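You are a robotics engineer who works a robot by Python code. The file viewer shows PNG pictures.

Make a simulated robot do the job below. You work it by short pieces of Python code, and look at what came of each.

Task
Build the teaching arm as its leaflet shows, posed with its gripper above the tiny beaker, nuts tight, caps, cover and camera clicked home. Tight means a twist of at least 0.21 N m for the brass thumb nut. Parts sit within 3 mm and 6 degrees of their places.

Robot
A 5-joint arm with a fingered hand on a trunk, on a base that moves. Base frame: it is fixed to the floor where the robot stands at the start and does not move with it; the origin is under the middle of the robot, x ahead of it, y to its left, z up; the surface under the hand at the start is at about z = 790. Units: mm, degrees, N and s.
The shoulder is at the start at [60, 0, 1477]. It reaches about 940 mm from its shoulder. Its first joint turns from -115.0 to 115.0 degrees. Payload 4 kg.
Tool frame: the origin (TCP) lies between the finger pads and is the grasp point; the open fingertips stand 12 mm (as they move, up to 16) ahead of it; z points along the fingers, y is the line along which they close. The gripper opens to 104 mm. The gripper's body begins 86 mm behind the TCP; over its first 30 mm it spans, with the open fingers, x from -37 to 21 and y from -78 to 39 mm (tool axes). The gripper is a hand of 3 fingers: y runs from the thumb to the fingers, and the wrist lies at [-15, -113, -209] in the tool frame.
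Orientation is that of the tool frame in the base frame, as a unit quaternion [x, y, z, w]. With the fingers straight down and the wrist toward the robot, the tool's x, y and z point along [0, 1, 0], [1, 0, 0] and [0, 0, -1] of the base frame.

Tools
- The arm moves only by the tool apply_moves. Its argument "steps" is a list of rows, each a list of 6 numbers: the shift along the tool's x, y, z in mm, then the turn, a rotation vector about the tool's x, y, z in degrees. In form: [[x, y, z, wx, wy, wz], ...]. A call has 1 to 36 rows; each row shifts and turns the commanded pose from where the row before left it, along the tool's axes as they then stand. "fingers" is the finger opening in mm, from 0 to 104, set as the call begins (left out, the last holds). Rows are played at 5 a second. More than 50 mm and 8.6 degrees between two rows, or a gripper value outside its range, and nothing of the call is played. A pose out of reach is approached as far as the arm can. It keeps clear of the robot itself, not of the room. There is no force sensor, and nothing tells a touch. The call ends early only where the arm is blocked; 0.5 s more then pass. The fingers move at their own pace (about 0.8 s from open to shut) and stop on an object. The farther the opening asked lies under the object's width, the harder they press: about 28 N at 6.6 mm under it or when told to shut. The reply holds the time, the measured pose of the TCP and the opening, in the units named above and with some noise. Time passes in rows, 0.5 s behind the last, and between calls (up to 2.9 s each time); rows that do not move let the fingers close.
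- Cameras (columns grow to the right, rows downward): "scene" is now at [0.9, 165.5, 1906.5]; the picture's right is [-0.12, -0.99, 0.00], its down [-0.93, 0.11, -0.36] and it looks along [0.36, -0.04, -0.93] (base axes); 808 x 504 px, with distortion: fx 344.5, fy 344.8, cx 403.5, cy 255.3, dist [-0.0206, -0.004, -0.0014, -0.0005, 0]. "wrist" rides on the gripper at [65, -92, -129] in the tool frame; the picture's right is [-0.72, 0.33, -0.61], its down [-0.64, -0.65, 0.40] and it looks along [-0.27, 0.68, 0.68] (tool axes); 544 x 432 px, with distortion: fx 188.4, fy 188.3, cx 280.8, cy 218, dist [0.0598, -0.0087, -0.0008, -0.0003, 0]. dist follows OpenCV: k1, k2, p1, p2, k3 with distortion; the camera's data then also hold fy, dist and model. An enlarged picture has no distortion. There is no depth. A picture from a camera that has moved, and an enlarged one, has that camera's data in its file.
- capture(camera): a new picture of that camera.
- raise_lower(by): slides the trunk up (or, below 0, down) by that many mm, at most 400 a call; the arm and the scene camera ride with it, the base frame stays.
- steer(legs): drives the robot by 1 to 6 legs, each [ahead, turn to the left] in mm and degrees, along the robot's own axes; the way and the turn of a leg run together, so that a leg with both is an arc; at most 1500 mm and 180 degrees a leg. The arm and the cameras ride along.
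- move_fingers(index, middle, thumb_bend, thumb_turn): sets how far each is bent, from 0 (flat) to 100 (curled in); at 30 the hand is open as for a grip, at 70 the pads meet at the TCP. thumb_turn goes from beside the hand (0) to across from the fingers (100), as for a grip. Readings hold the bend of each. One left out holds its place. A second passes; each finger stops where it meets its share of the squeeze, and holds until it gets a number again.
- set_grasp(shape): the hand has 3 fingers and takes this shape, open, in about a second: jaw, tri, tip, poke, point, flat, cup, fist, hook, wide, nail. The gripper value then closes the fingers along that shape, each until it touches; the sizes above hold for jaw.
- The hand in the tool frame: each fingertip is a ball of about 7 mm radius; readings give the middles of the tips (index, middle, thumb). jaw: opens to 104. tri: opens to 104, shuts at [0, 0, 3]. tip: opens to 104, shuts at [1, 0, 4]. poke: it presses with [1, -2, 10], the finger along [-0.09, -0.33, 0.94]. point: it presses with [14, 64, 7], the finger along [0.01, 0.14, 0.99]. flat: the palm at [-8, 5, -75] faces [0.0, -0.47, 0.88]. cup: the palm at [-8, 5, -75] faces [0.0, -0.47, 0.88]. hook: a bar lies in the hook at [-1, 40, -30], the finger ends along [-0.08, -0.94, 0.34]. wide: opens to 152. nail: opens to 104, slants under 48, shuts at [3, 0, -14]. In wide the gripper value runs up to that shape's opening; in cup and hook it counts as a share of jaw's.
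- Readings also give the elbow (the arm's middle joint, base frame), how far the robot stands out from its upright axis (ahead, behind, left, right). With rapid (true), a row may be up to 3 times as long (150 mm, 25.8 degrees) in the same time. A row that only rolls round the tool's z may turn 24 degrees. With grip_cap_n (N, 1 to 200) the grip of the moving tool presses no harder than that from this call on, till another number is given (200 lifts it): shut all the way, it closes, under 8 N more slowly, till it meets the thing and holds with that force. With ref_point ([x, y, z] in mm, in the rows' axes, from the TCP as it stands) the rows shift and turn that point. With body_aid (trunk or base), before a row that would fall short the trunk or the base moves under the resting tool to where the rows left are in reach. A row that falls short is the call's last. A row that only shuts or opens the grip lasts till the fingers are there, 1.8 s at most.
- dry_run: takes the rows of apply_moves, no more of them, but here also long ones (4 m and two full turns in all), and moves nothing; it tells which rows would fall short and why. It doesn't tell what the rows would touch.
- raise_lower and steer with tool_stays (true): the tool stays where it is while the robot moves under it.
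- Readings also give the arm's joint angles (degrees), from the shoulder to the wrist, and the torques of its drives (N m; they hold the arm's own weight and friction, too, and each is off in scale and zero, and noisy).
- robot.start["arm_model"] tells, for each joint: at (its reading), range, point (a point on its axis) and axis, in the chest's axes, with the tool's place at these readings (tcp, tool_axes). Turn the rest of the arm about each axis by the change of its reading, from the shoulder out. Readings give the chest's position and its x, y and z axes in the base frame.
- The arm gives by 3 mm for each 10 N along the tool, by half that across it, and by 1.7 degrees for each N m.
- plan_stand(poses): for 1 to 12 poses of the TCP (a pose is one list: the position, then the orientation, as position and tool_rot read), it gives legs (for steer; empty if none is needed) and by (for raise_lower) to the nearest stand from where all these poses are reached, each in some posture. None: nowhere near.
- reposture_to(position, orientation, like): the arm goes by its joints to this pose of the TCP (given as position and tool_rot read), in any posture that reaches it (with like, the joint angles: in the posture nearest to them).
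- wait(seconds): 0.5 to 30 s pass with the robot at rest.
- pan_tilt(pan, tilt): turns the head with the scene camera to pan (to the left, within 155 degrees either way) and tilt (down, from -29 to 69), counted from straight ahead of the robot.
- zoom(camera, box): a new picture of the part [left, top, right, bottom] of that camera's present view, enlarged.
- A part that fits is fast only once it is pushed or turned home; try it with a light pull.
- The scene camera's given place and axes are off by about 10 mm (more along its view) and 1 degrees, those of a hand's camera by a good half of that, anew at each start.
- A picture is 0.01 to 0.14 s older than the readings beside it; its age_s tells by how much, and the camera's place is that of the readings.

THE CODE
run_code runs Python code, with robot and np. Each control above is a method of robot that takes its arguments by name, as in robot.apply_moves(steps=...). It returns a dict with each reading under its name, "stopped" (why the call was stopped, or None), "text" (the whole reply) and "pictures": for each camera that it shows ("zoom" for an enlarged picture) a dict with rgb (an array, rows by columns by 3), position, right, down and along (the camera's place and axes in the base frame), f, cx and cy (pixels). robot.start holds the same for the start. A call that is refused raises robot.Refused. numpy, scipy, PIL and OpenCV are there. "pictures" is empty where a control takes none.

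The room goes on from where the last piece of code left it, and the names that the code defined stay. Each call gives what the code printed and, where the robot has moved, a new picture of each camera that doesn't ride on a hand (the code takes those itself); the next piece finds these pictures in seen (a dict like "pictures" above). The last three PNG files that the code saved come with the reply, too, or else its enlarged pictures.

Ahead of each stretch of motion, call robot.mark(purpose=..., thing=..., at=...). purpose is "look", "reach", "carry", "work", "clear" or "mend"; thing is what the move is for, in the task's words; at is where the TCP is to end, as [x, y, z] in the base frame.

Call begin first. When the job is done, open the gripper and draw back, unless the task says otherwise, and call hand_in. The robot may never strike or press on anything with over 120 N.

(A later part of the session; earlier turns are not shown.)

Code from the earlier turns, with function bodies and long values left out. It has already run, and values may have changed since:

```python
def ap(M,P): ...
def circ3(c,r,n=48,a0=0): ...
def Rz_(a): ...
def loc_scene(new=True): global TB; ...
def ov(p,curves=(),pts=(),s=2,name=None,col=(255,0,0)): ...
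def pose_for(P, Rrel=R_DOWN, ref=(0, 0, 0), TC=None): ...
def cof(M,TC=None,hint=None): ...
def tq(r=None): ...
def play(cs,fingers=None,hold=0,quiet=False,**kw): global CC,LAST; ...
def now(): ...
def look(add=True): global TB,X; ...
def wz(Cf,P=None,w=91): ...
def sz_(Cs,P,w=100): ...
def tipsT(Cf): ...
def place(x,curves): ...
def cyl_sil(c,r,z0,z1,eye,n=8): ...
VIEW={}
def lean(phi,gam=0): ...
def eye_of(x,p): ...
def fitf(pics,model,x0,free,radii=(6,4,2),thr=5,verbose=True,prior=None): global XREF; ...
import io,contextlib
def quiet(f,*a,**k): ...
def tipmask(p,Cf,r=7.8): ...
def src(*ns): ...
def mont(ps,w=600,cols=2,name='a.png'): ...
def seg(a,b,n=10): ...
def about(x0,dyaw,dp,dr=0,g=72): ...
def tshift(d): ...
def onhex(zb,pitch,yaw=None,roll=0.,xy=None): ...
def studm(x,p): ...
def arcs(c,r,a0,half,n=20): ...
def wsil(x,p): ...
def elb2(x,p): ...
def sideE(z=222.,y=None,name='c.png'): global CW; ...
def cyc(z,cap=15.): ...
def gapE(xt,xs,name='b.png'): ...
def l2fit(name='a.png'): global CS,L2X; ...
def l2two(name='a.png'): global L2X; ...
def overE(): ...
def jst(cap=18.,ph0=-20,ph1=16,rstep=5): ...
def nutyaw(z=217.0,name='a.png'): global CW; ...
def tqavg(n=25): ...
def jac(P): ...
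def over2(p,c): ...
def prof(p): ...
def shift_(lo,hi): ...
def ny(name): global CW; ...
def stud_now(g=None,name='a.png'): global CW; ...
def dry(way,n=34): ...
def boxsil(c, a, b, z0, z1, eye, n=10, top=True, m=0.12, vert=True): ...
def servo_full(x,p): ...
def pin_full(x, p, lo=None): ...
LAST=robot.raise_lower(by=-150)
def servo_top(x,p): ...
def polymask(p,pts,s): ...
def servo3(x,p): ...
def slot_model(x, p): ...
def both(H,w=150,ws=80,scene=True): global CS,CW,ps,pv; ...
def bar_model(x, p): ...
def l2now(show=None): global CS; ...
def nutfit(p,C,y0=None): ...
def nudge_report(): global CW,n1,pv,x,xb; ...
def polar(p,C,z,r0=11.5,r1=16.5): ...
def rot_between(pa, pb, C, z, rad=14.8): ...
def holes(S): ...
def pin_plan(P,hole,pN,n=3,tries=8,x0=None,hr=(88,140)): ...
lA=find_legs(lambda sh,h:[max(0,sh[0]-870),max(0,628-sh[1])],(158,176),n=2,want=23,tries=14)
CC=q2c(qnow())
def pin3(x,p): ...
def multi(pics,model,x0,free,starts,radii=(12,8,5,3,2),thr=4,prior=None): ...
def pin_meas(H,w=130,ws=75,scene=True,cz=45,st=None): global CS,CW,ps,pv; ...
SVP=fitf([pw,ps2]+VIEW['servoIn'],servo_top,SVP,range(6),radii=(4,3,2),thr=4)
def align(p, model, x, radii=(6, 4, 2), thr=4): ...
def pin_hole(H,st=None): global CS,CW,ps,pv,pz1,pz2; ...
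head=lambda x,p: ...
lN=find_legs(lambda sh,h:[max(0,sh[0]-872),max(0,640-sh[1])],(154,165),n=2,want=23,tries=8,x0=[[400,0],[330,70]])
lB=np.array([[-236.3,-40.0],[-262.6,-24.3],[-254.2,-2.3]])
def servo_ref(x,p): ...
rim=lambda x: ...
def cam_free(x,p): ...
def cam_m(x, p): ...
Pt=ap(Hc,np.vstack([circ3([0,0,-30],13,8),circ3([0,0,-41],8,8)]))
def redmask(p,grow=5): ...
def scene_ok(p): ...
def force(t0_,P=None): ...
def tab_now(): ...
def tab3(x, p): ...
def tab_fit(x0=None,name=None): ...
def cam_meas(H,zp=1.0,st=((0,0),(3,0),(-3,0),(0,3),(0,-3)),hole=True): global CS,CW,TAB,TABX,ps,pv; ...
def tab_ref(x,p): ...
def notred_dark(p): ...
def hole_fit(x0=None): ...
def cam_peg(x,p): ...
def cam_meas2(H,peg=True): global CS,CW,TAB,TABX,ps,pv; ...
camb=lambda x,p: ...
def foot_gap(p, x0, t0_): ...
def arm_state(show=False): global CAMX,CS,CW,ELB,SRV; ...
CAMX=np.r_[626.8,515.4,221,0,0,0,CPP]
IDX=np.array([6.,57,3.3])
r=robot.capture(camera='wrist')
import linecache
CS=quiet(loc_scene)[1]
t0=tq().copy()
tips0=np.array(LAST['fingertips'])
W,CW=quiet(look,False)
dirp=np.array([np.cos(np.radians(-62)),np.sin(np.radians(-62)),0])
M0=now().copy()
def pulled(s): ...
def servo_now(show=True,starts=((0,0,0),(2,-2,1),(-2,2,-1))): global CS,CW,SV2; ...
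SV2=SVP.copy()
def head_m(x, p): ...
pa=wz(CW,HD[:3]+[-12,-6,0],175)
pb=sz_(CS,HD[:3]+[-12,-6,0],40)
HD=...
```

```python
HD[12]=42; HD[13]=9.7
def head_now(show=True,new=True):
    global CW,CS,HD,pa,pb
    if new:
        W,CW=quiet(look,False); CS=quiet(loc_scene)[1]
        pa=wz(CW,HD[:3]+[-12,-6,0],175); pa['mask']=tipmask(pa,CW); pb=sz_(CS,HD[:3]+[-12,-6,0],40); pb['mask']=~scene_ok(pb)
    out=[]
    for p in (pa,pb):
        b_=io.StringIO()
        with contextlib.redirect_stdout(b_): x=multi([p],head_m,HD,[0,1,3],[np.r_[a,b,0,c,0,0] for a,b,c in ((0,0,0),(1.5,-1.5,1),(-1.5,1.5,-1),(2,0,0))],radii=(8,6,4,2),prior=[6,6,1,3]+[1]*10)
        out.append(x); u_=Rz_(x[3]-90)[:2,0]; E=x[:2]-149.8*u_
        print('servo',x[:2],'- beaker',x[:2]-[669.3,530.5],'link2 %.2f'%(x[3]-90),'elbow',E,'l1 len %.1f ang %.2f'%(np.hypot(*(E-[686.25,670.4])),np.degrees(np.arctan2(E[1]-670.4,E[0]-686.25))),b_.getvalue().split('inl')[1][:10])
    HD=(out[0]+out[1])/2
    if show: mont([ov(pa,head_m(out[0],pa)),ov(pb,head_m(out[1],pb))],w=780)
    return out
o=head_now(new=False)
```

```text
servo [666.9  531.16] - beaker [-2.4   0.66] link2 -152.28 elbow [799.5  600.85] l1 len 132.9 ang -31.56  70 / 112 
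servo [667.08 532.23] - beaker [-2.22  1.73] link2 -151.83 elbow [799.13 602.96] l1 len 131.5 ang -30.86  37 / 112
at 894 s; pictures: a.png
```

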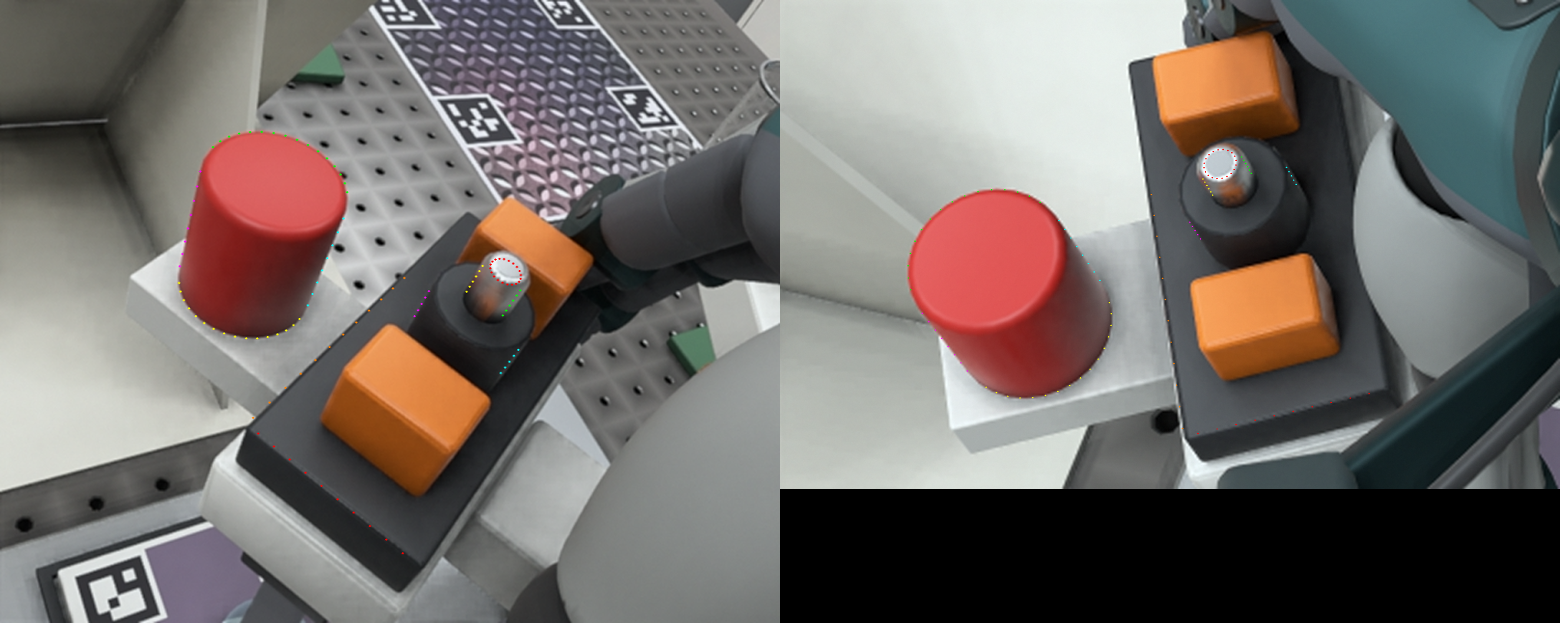

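```python
d2=np.array([np.cos(np.radians(-40)),np.sin(np.radians(-40)),0]); Pp=ap(M0,IDX)+dirp*11
def pulled2(s): return pose_for(Pp+d2*s,lean(20,-0.9),IDX)
play([CC]+[cof(pulled2(s)) for s in (1.5,3,4.2)],quiet=True,hold=1)
print('F',force(t0,ap(now(),IDX)),np.array(LAST['fingertips'])-tips0)
HD[:2]+=[2,-1.5]; o=head_now(); print(tipsT(CW))
```

```text
F [  3.07 -12.49  -0.33] [[-0.5  0.1  0.2]
 [ 0.   0.   0. ]
 [ 0.   0.   0. ]]
servo [670.8 530.2] - beaker [ 1.5 -0.3] link2 -150.48 elbow [801.15 604.01] l1 len 132.7 ang -30.02  68 / 112 
servo [671.18 530.72] - beaker [1.88 0.22] link2 -150.59 elbow [801.67 604.28] l1 len 133.0 ang -29.81  38 / 112 
[[645.06 566.16 188.82]
 [656.99 576.38 182.28]
 [723.99 482.07 187.62]]
at 895 s; pictures: scene, a.png
```

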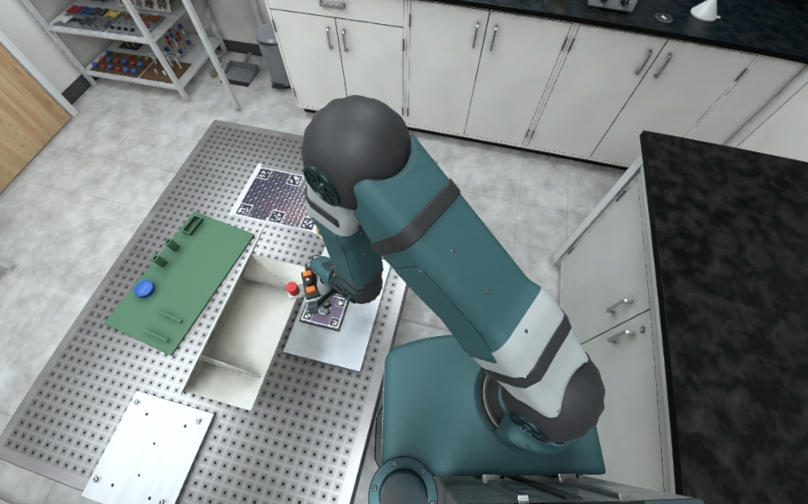

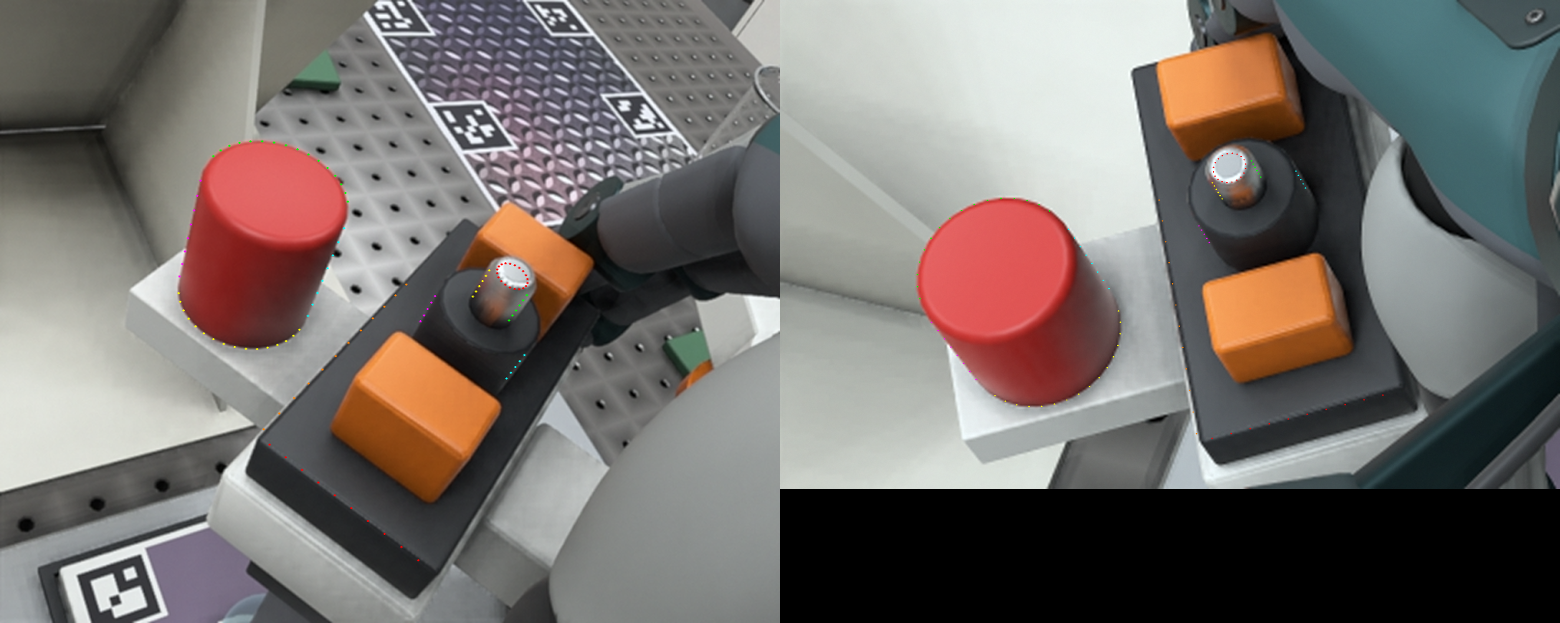

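```python
Pq=Pp+d2*4.2; d3=np.array([np.cos(np.radians(-100)),np.sin(np.radians(-100)),0])
def at_idx(P): return pose_for(P,lean(20,-0.9),IDX)
play([CC]+[cof(at_idx(Pq+d3*s)) for s in (1.3,2.6)],quiet=True,hold=1)
print('F',force(t0,ap(now(),IDX)),np.array(LAST['fingertips'])-tips0)
o=head_now(); print(tipsT(CW))
```

```text
F [  2.8  -20.55   1.08] [[-0.5 -2.1  1. ]
 [ 0.   0.   0. ]
 [ 0.   0.   0. ]]
servo [673.92 528.53] - beaker [ 4.62 -1.97] link2 -149.37 elbow [802.83 604.85] l1 len 133.7 ang -29.35  69 / 112 
servo [673.54 530.5 ] - beaker [4.24 0.  ] link2 -147.35 elbow [799.67 611.33] l1 len 127.9 ang -27.51  37 / 112 
[[646.43 563.42 189.4 ]
 [657.07 575.58 183.68]
 [724.66 481.67 188.56]]
at 896 s; pictures: scene, a.png
```

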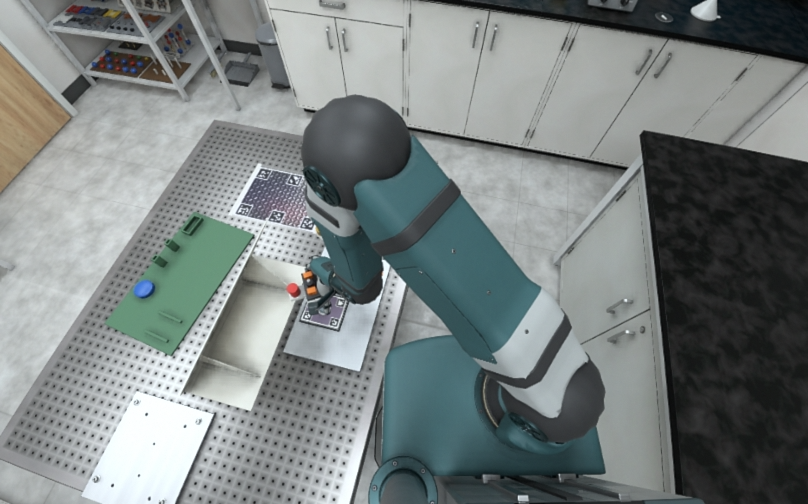

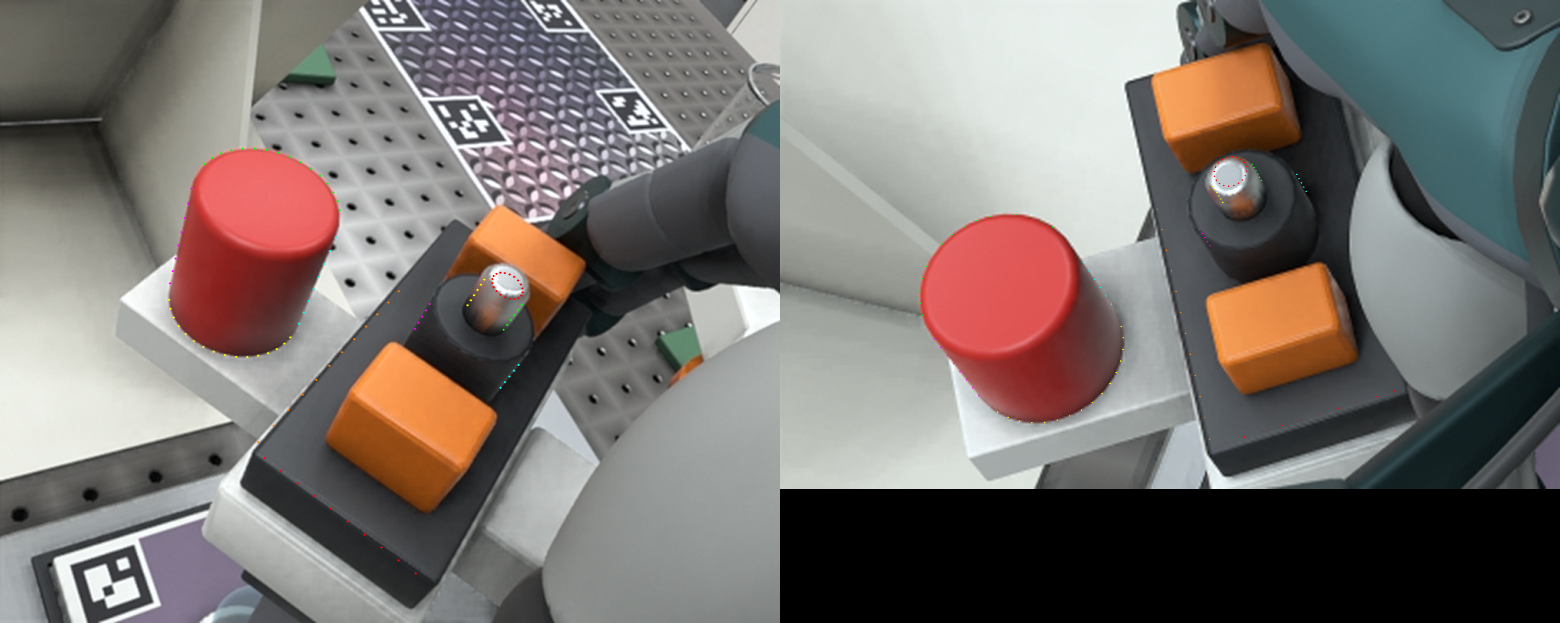

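```python
Pr=Pq+d3*2.6; d4=np.array([np.cos(np.radians(122)),np.sin(np.radians(122)),0])
play([CC]+[cof(at_idx(Pr+d4*s)) for s in (3,7,11,14)],quiet=True,hold=1)
print('F',force(t0,ap(now(),IDX)),np.array(LAST['fingertips'])-tips0)
HD[:4]=[671,531,211.2,-60.5]; o=head_now(); print(tipsT(CW))
```

```text
F [-0.74 -7.79 -2.84] [[ 0.  -8.9  2.6]
 [ 0.   0.   0. ]
 [ 0.   0.   0. ]]
servo [674.1  529.54] - beaker [ 4.8  -0.96] link2 -149.14 elbow [802.69 606.39] l1 len 132.9 ang -28.80  71 / 112 
servo [673.92 531.28] - beaker [4.62 0.78] link2 -147.73 elbow [800.58 611.26] l1 len 128.7 ang -27.35  36 / 112 
[[646.02 564.   186.77]
 [653.13 581.92 182.49]
 [719.95 487.44 186.93]]
at 897 s; pictures: scene, a.png
```

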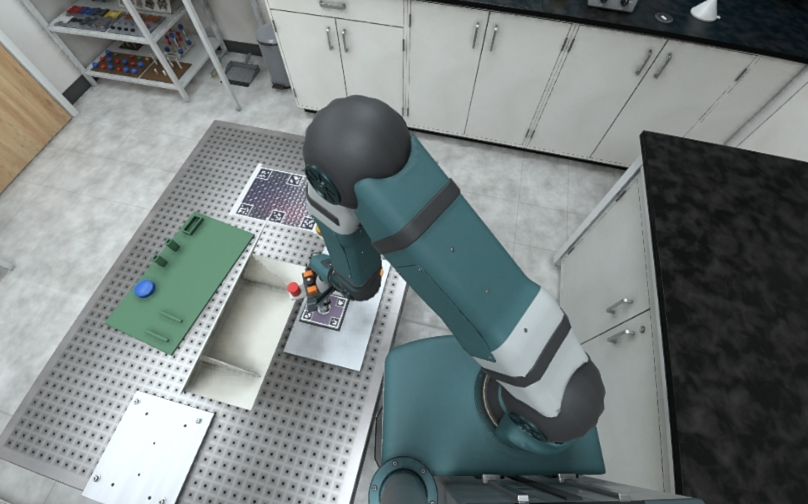

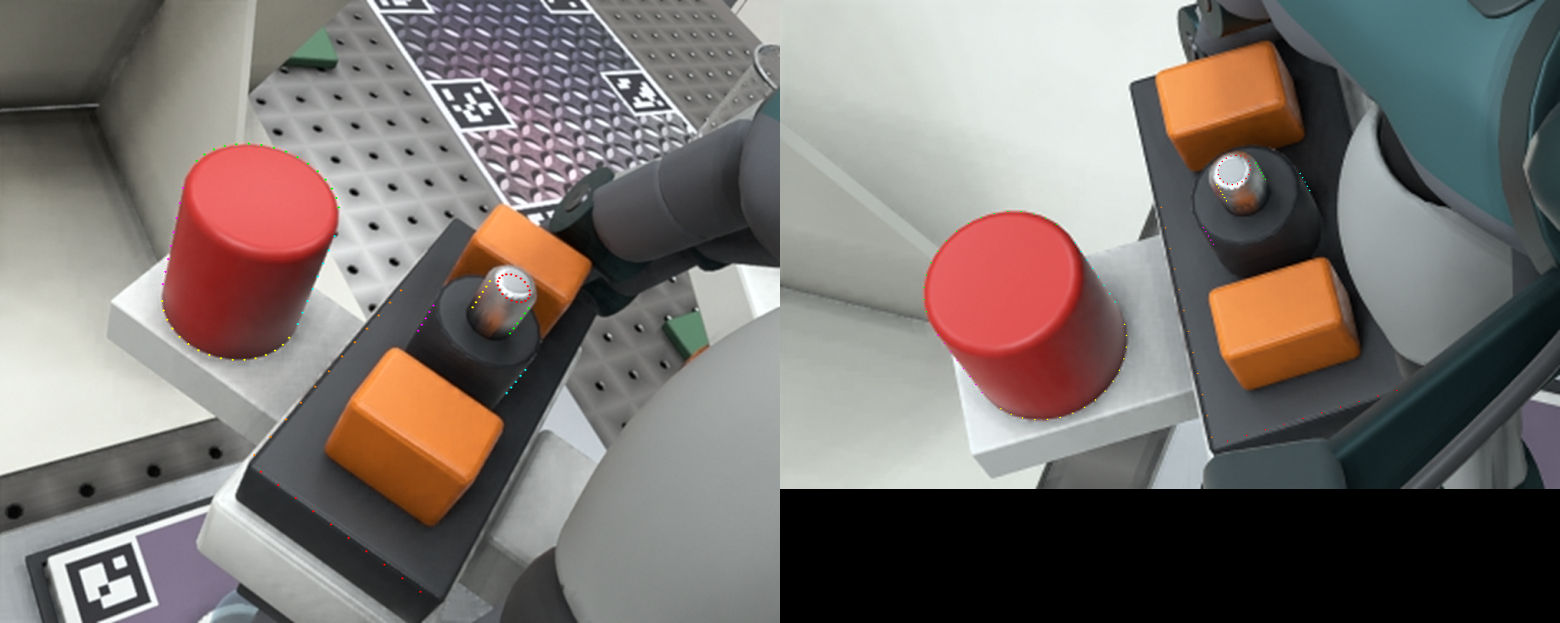

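```python
play([CC,cof(at_idx(Pr+d4*15+[1.5,1,0]))],fingers=104,quiet=True,hold=1,grip_cap_n=20)
print('F',force(t0,ap(now(),IDX)),np.array(LAST['fingertips'])-tips0)
o=head_now(); print(tipsT(CW)); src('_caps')
```

```text
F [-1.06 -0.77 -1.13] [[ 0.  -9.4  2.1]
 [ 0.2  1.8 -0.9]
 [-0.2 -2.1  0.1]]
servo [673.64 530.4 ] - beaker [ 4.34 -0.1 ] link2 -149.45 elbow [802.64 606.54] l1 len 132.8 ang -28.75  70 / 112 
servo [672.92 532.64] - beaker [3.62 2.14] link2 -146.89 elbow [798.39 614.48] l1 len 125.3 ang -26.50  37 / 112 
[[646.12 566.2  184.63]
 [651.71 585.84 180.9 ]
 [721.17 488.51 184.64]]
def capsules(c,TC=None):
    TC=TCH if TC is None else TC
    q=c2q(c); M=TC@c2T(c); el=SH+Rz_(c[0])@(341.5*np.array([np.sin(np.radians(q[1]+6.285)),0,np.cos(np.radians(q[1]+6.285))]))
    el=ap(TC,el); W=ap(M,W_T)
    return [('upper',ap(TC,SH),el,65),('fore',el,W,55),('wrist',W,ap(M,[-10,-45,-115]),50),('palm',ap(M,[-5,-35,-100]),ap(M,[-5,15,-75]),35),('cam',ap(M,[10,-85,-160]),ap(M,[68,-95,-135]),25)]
at 899 s; pictures: scene, a.png
```

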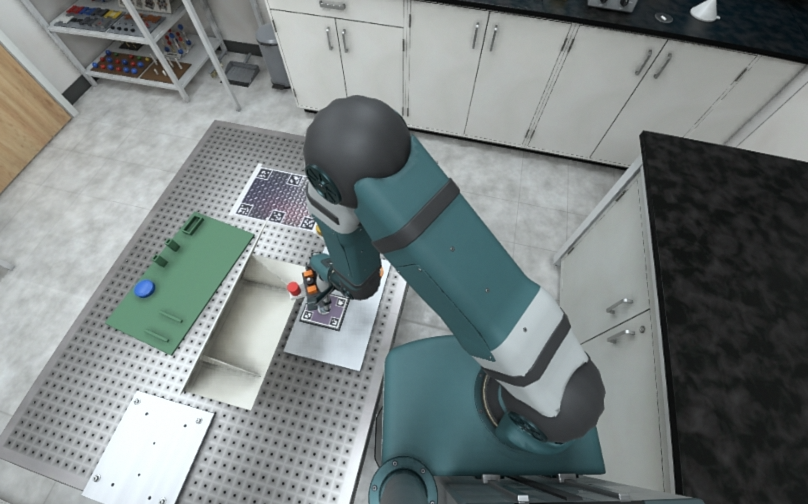

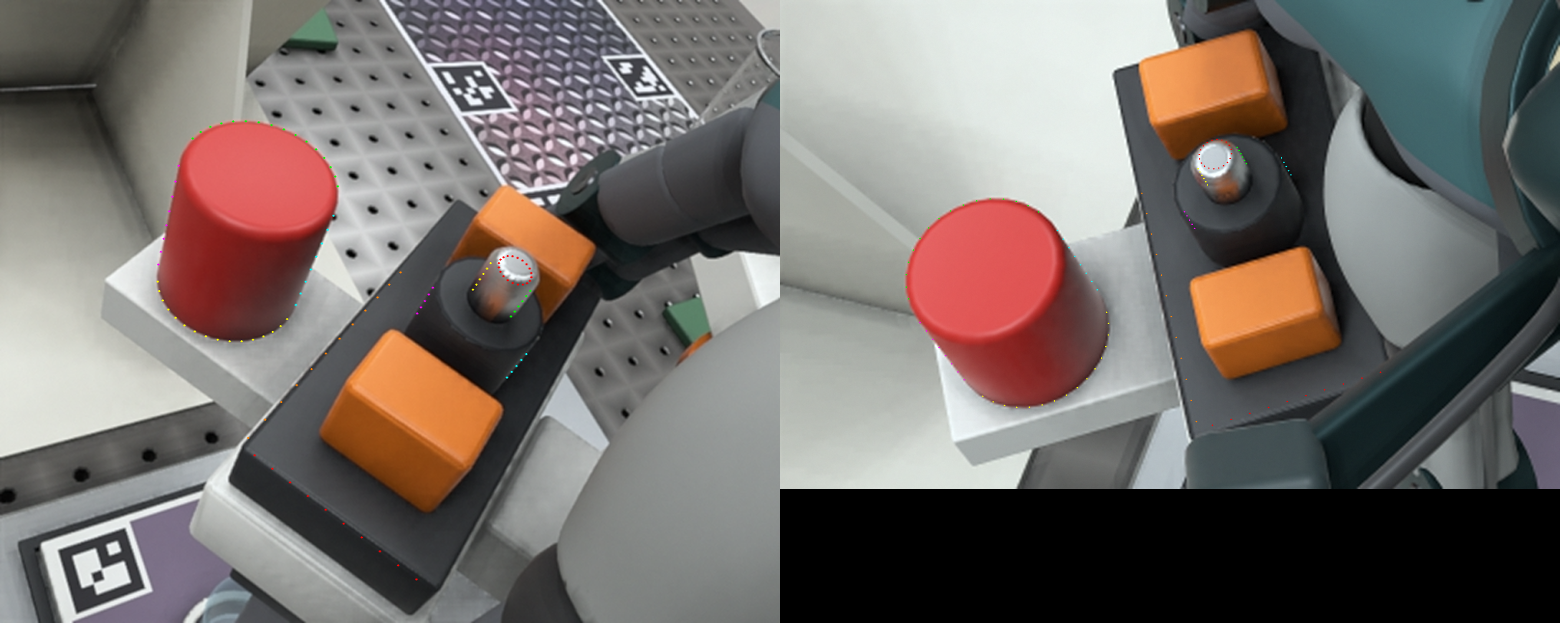

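```python
r=robot.capture(camera='wrist'); print(r['text']); print(r['fingertips'],r['bend'],tq(r)-t0)
Pt=tipsT(CW)[0]
mont([wz(CW,Pt+[0,0,20],90),sz_(CS,Pt+[0,0,20],22)],w=780)
```

```text
taken
Traceback (most recent call last):
  File "code380", line 1, in <module>
    r=robot.capture(camera='wrist'); print(r['text']); print(r['fingertips'],r['bend'],tq(r)-t0)
                                                             ~^^^^^^^^^^^^^^
KeyError: 'fingertips'
at 899 s; pictures: none, as the robot has not moved
```

```python
print(LAST['text'])
Pt=tipsT(CW)[0]
mont([wz(CW,Pt+[0,0,20],90),sz_(CS,Pt+[0,0,20],22)],w=780)
```

```text
clock: 898.8
position: [784.2, -13.9, 976.4]
tool_rot: [-0.293, 0.941, -0.046, -0.163]
finger_gap: 100.8
shape: jaw
bend: [38.0, 30.0, 30.0, 97.0]
fingertips: [[6.1, 47.6, 5.3], [-11.2, 58.9, 3.3], [0.0, -60.2, 2.1]]
joint angles: [-50.7, 49.0, 0.0, 129.4, 0.0, -40.0, 30.2]
joint torques: [-0.57, -11.07, 0.09, -1.27, -0.05, -0.7, 0.06]
elbow: [958.3, -87.1, 1521.5]
joints allow a turn about the tool's z of: [0.0, 0.0]
trunk travel left (down, up): [-840.0, 150.0]
robot x, y, heading: [1202.6, -295.7, 97.4]
stands out: [414.0, 286.0, 420.0, 326.0]
chest position: [1204.3, -294.9, 1326.4]
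chest axes: [[-0.1306, 0.9914, -0.0001], [-0.9914, -0.1306, -0.0002], [-0.0002, 0.0, 1.0]]
head pan, tilt: [-0.1, 62.0]
at 899 s; pictures: a.png
```

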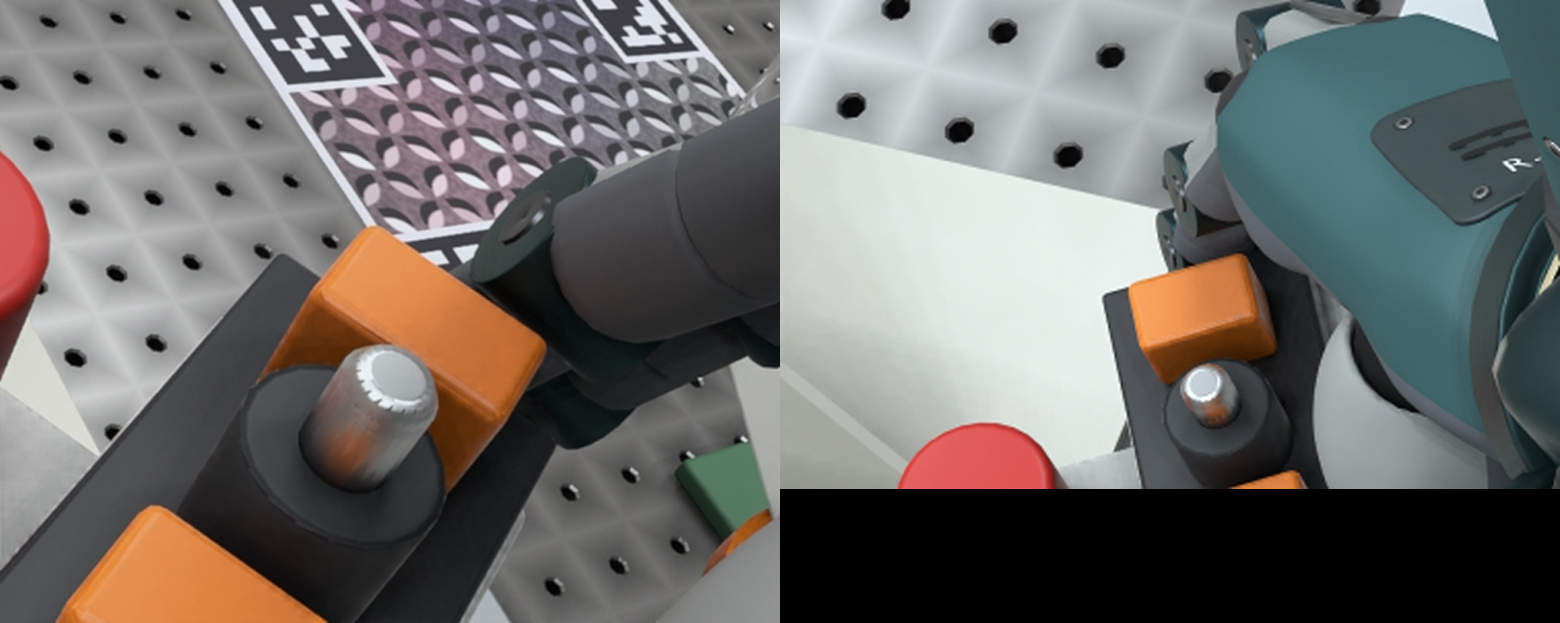

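```python
LAST=robot.move_fingers(index=29); print(LAST['bend'],LAST['fingertips'],force(t0,ap(now(),IDX)))
o=head_now(); print(tipsT(CW))
```

```text
[28.0, 30.0, 30.0, 97.0] [[6.3, 62.8, 0.0], [-11.2, 58.9, 3.3], [0.0, -60.2, 2.1]] [-1.42 -0.09 -1.85]
servo [673.35 530.68] - beaker [4.05 0.18] link2 -149.15 elbow [801.95 607.5 ] l1 len 131.7 ang -28.53  77 / 112 
servo [672.81 532.54] - beaker [3.51 2.04] link2 -147.08 elbow [798.57 613.94] l1 len 125.7 ang -26.69  38 / 112 
[[637.93 578.51 189.8 ]
 [652.15 585.59 180.86]
 [721.62 488.27 184.61]]
at 900 s; pictures: scene, a.png
```

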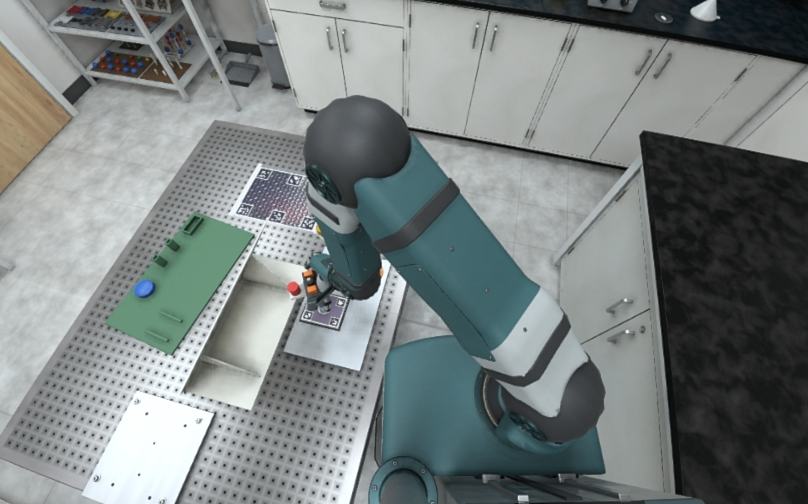

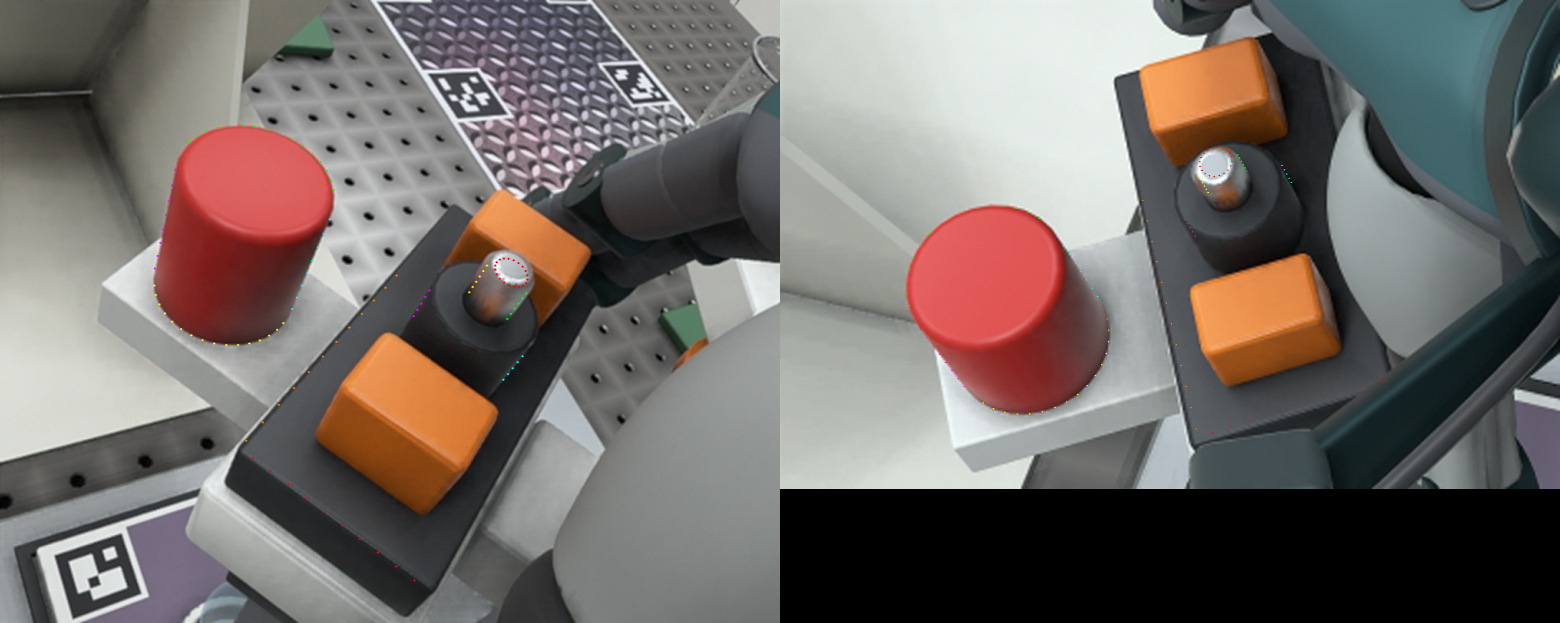

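```python
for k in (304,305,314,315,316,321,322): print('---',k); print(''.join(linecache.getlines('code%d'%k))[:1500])
print(lA,lB,lN)
for k in ('cover','coverS'): print(k,[(np.round(p['position']),round(p['f'])) for p in (VIEW[k] if isinstance(VIEW[k],list) else [VIEW[k]])])
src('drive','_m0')
CS=quiet(loc_scene)[1]; pc=sz_(CS,[124.2,462,20],30)
L=lambda v: v if isinstance(v,list) else [v]
mont(L(VIEW['cover'])+L(VIEW['coverS'])+[pc],w=700)
```

```text
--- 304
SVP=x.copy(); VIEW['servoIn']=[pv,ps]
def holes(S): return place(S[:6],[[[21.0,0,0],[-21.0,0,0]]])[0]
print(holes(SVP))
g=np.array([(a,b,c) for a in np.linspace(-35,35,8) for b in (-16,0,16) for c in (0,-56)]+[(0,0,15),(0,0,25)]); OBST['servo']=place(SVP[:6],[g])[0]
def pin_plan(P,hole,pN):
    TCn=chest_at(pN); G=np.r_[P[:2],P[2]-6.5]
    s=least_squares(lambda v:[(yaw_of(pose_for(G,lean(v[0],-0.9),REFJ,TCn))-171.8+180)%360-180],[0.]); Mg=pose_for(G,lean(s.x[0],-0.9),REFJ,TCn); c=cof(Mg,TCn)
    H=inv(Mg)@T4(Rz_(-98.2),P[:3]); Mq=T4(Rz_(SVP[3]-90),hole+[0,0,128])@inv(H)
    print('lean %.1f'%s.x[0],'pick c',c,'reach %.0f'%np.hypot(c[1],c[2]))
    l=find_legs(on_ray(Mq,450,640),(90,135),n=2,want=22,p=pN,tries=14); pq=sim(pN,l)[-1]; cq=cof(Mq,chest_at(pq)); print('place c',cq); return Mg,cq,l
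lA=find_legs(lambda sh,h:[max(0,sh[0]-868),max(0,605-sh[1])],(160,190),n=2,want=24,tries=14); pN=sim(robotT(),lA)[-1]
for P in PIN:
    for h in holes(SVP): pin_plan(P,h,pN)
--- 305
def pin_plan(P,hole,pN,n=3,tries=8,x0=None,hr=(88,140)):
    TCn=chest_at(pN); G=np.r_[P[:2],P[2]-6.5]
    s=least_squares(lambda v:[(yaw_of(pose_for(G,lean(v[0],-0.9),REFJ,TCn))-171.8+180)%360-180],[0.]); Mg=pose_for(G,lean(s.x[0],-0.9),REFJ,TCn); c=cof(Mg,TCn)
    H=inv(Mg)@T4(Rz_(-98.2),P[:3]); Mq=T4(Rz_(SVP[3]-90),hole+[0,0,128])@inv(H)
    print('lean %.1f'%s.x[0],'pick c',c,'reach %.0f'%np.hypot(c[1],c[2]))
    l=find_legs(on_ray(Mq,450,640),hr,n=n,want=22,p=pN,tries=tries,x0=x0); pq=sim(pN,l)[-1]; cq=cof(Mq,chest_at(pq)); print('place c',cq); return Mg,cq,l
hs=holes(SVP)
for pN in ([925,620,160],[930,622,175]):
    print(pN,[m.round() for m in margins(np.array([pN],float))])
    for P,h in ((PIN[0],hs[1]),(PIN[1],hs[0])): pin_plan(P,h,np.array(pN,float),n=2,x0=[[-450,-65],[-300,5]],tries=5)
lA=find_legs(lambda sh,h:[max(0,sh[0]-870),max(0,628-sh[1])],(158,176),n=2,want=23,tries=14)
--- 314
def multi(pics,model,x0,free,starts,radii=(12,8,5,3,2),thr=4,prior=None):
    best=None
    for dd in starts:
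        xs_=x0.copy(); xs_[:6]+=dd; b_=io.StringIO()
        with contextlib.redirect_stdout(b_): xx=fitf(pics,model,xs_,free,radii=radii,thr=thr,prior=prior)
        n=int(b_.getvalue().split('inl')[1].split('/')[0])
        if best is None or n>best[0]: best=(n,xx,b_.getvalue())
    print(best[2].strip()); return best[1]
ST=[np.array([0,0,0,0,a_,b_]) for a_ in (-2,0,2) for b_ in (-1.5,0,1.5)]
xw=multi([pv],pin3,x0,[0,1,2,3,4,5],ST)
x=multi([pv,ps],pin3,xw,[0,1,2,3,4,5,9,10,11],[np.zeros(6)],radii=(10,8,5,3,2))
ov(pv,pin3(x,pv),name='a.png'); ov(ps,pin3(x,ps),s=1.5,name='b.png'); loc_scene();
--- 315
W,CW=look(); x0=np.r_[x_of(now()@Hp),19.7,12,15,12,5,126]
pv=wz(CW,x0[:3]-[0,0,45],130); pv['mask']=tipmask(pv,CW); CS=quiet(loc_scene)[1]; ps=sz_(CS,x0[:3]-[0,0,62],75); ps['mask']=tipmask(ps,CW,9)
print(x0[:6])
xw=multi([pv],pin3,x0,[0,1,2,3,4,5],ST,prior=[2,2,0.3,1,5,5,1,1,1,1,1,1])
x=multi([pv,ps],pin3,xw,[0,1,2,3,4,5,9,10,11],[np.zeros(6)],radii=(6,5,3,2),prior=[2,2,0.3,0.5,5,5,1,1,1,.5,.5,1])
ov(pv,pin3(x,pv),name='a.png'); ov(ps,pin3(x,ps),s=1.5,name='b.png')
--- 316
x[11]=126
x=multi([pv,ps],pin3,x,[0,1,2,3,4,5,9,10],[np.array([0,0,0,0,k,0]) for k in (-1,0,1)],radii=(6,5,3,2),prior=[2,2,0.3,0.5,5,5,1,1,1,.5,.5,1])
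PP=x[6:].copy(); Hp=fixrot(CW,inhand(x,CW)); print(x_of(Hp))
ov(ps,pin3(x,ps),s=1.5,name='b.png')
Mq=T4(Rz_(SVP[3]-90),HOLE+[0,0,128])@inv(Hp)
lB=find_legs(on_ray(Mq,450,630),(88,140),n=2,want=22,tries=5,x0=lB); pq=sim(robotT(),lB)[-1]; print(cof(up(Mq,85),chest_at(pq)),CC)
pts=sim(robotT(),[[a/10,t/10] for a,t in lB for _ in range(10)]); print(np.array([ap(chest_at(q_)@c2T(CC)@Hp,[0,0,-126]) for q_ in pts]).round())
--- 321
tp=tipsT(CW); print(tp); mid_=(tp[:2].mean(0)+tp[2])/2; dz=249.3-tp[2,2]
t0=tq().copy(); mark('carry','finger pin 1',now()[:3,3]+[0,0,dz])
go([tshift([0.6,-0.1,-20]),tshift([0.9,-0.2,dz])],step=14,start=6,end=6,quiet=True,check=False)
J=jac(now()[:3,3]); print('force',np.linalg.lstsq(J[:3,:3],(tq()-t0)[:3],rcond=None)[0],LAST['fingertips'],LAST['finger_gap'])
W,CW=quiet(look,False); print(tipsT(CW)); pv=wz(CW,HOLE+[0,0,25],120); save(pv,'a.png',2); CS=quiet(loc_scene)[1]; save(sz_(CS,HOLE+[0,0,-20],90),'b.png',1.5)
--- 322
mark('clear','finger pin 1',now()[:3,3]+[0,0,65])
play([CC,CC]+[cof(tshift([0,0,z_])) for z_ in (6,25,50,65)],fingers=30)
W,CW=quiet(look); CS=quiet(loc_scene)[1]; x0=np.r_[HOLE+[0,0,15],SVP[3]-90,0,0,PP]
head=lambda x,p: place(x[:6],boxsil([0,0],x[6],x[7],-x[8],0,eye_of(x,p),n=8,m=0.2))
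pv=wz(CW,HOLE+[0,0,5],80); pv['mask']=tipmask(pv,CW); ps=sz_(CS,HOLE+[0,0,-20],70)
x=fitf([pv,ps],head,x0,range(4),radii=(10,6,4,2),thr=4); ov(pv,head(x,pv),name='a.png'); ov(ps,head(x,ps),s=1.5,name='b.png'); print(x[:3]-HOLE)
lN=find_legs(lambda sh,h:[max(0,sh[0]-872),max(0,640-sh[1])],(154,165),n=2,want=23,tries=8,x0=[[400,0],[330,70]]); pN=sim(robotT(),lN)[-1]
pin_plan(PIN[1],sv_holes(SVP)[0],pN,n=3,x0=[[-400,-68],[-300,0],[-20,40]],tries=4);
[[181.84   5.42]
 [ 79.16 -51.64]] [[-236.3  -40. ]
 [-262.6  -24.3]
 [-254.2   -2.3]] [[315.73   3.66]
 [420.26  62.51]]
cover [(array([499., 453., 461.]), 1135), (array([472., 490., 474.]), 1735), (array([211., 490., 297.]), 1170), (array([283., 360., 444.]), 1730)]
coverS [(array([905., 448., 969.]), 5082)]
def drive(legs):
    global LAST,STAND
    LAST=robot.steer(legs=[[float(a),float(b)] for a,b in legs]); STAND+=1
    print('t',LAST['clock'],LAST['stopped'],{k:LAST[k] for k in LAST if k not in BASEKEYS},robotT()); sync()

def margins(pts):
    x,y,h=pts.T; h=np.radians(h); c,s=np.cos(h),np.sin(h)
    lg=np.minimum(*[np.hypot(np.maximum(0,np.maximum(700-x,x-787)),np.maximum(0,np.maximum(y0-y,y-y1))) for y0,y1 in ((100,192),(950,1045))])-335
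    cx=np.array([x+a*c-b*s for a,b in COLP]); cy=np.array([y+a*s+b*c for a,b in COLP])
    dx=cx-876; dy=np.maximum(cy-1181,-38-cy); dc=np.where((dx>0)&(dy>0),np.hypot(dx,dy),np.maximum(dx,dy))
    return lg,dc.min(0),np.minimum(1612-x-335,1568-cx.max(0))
at 900 s; pictures: a.png
```

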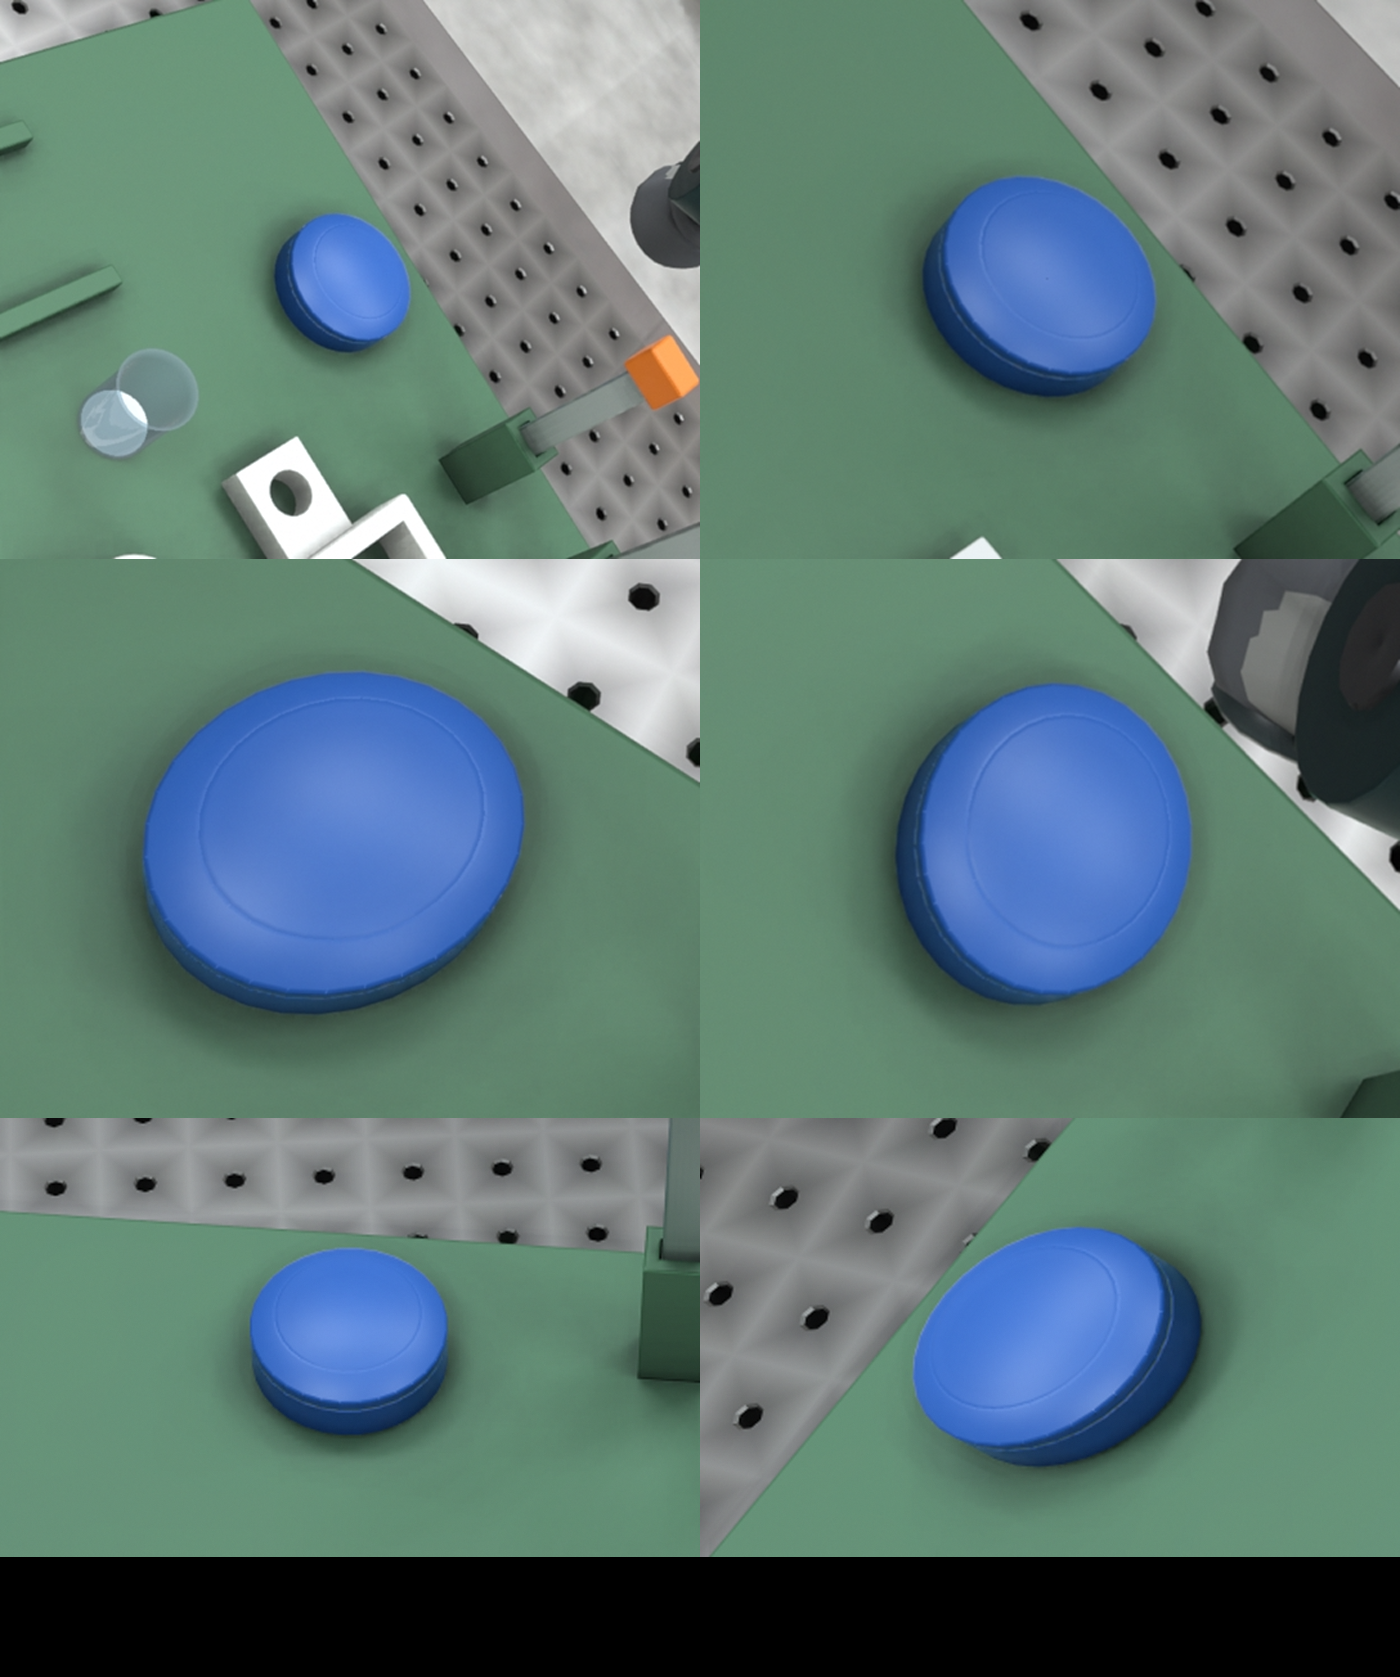

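```python
def cov_m(x,p):
    # origin: centre of the bottom; r, rim height, inner ring radius, its height
    r,h,ri,hi=x[6:10]; eye=eye_of(x,p); a0=np.arctan2(eye[1],eye[0]); full=a0+np.linspace(0,2*np.pi,48,endpoint=False); near=a0+np.linspace(-1.25,1.25,22)
    c=lambda a,r,z: np.c_[r*np.cos(a),r*np.sin(a),np.full(len(a),z)]
    return place(x[:6],[c(full,r-.15,h),c(near,r-.15,0.2),c(full[::2],ri,hi)])
pics=L(VIEW['cover'])+L(VIEW['coverS'])+[pc]
CV=np.r_[124.2,462,8.3,0,0,0,27.5,14.5,20,17]
CV=fitf(pics,cov_m,CV,[0,1,2,6,7,8,9],radii=(10,6,4,2),thr=3)
for p in pics: 
    x=fitf([p],cov_m,CV,[0,1,6,7,8,9],radii=(6,4,2),thr=3)
mont([ov(p,cov_m(CV,p)) for p in pics],w=700)
```

```text
fit [123.73 461.55   9.01   0.     0.     0.    26.93  14.23  19.95  18.86] inl 495 / 564 sd [0.02 0.01 0.05 0.01 0.05 0.02 0.06]
fit [123.49 461.65   9.01   0.     0.     0.    26.96  14.02  21.71  19.68] inl 90 / 94 sd [0.12 0.05 0.05 0.17 0.11 0.22]
fit [123.68 461.7    9.01   0.     0.     0.    26.9   14.26  19.99  19.12] inl 84 / 94 sd [0.07 0.03 0.03 0.12 0.08 0.21]
fit [123.69 461.51   9.01   0.     0.     0.    26.97  14.11  19.97  18.59] inl 92 / 94 sd [0.06 0.03 0.03 0.21 0.03 0.21]
fit [123.72 461.61   9.01   0.     0.     0.    26.91  14.38  19.94  18.94] inl 92 / 94 sd [0.05 0.03 0.03 0.15 0.04 0.18]
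fit [123.85 461.59   9.01   0.     0.     0.    26.9   14.28  19.96  19.06] inl 85 / 94 sd [0.06 0.03 0.03 0.1  0.06 0.15]
fit [123.84 461.28   9.01   0.     0.     0.    26.9   14.25  19.95  18.86] inl 83 / 94 sd [0.06 0.02 0.03 0.09 0.04 0.11]
at 900 s; pictures: a.png
```

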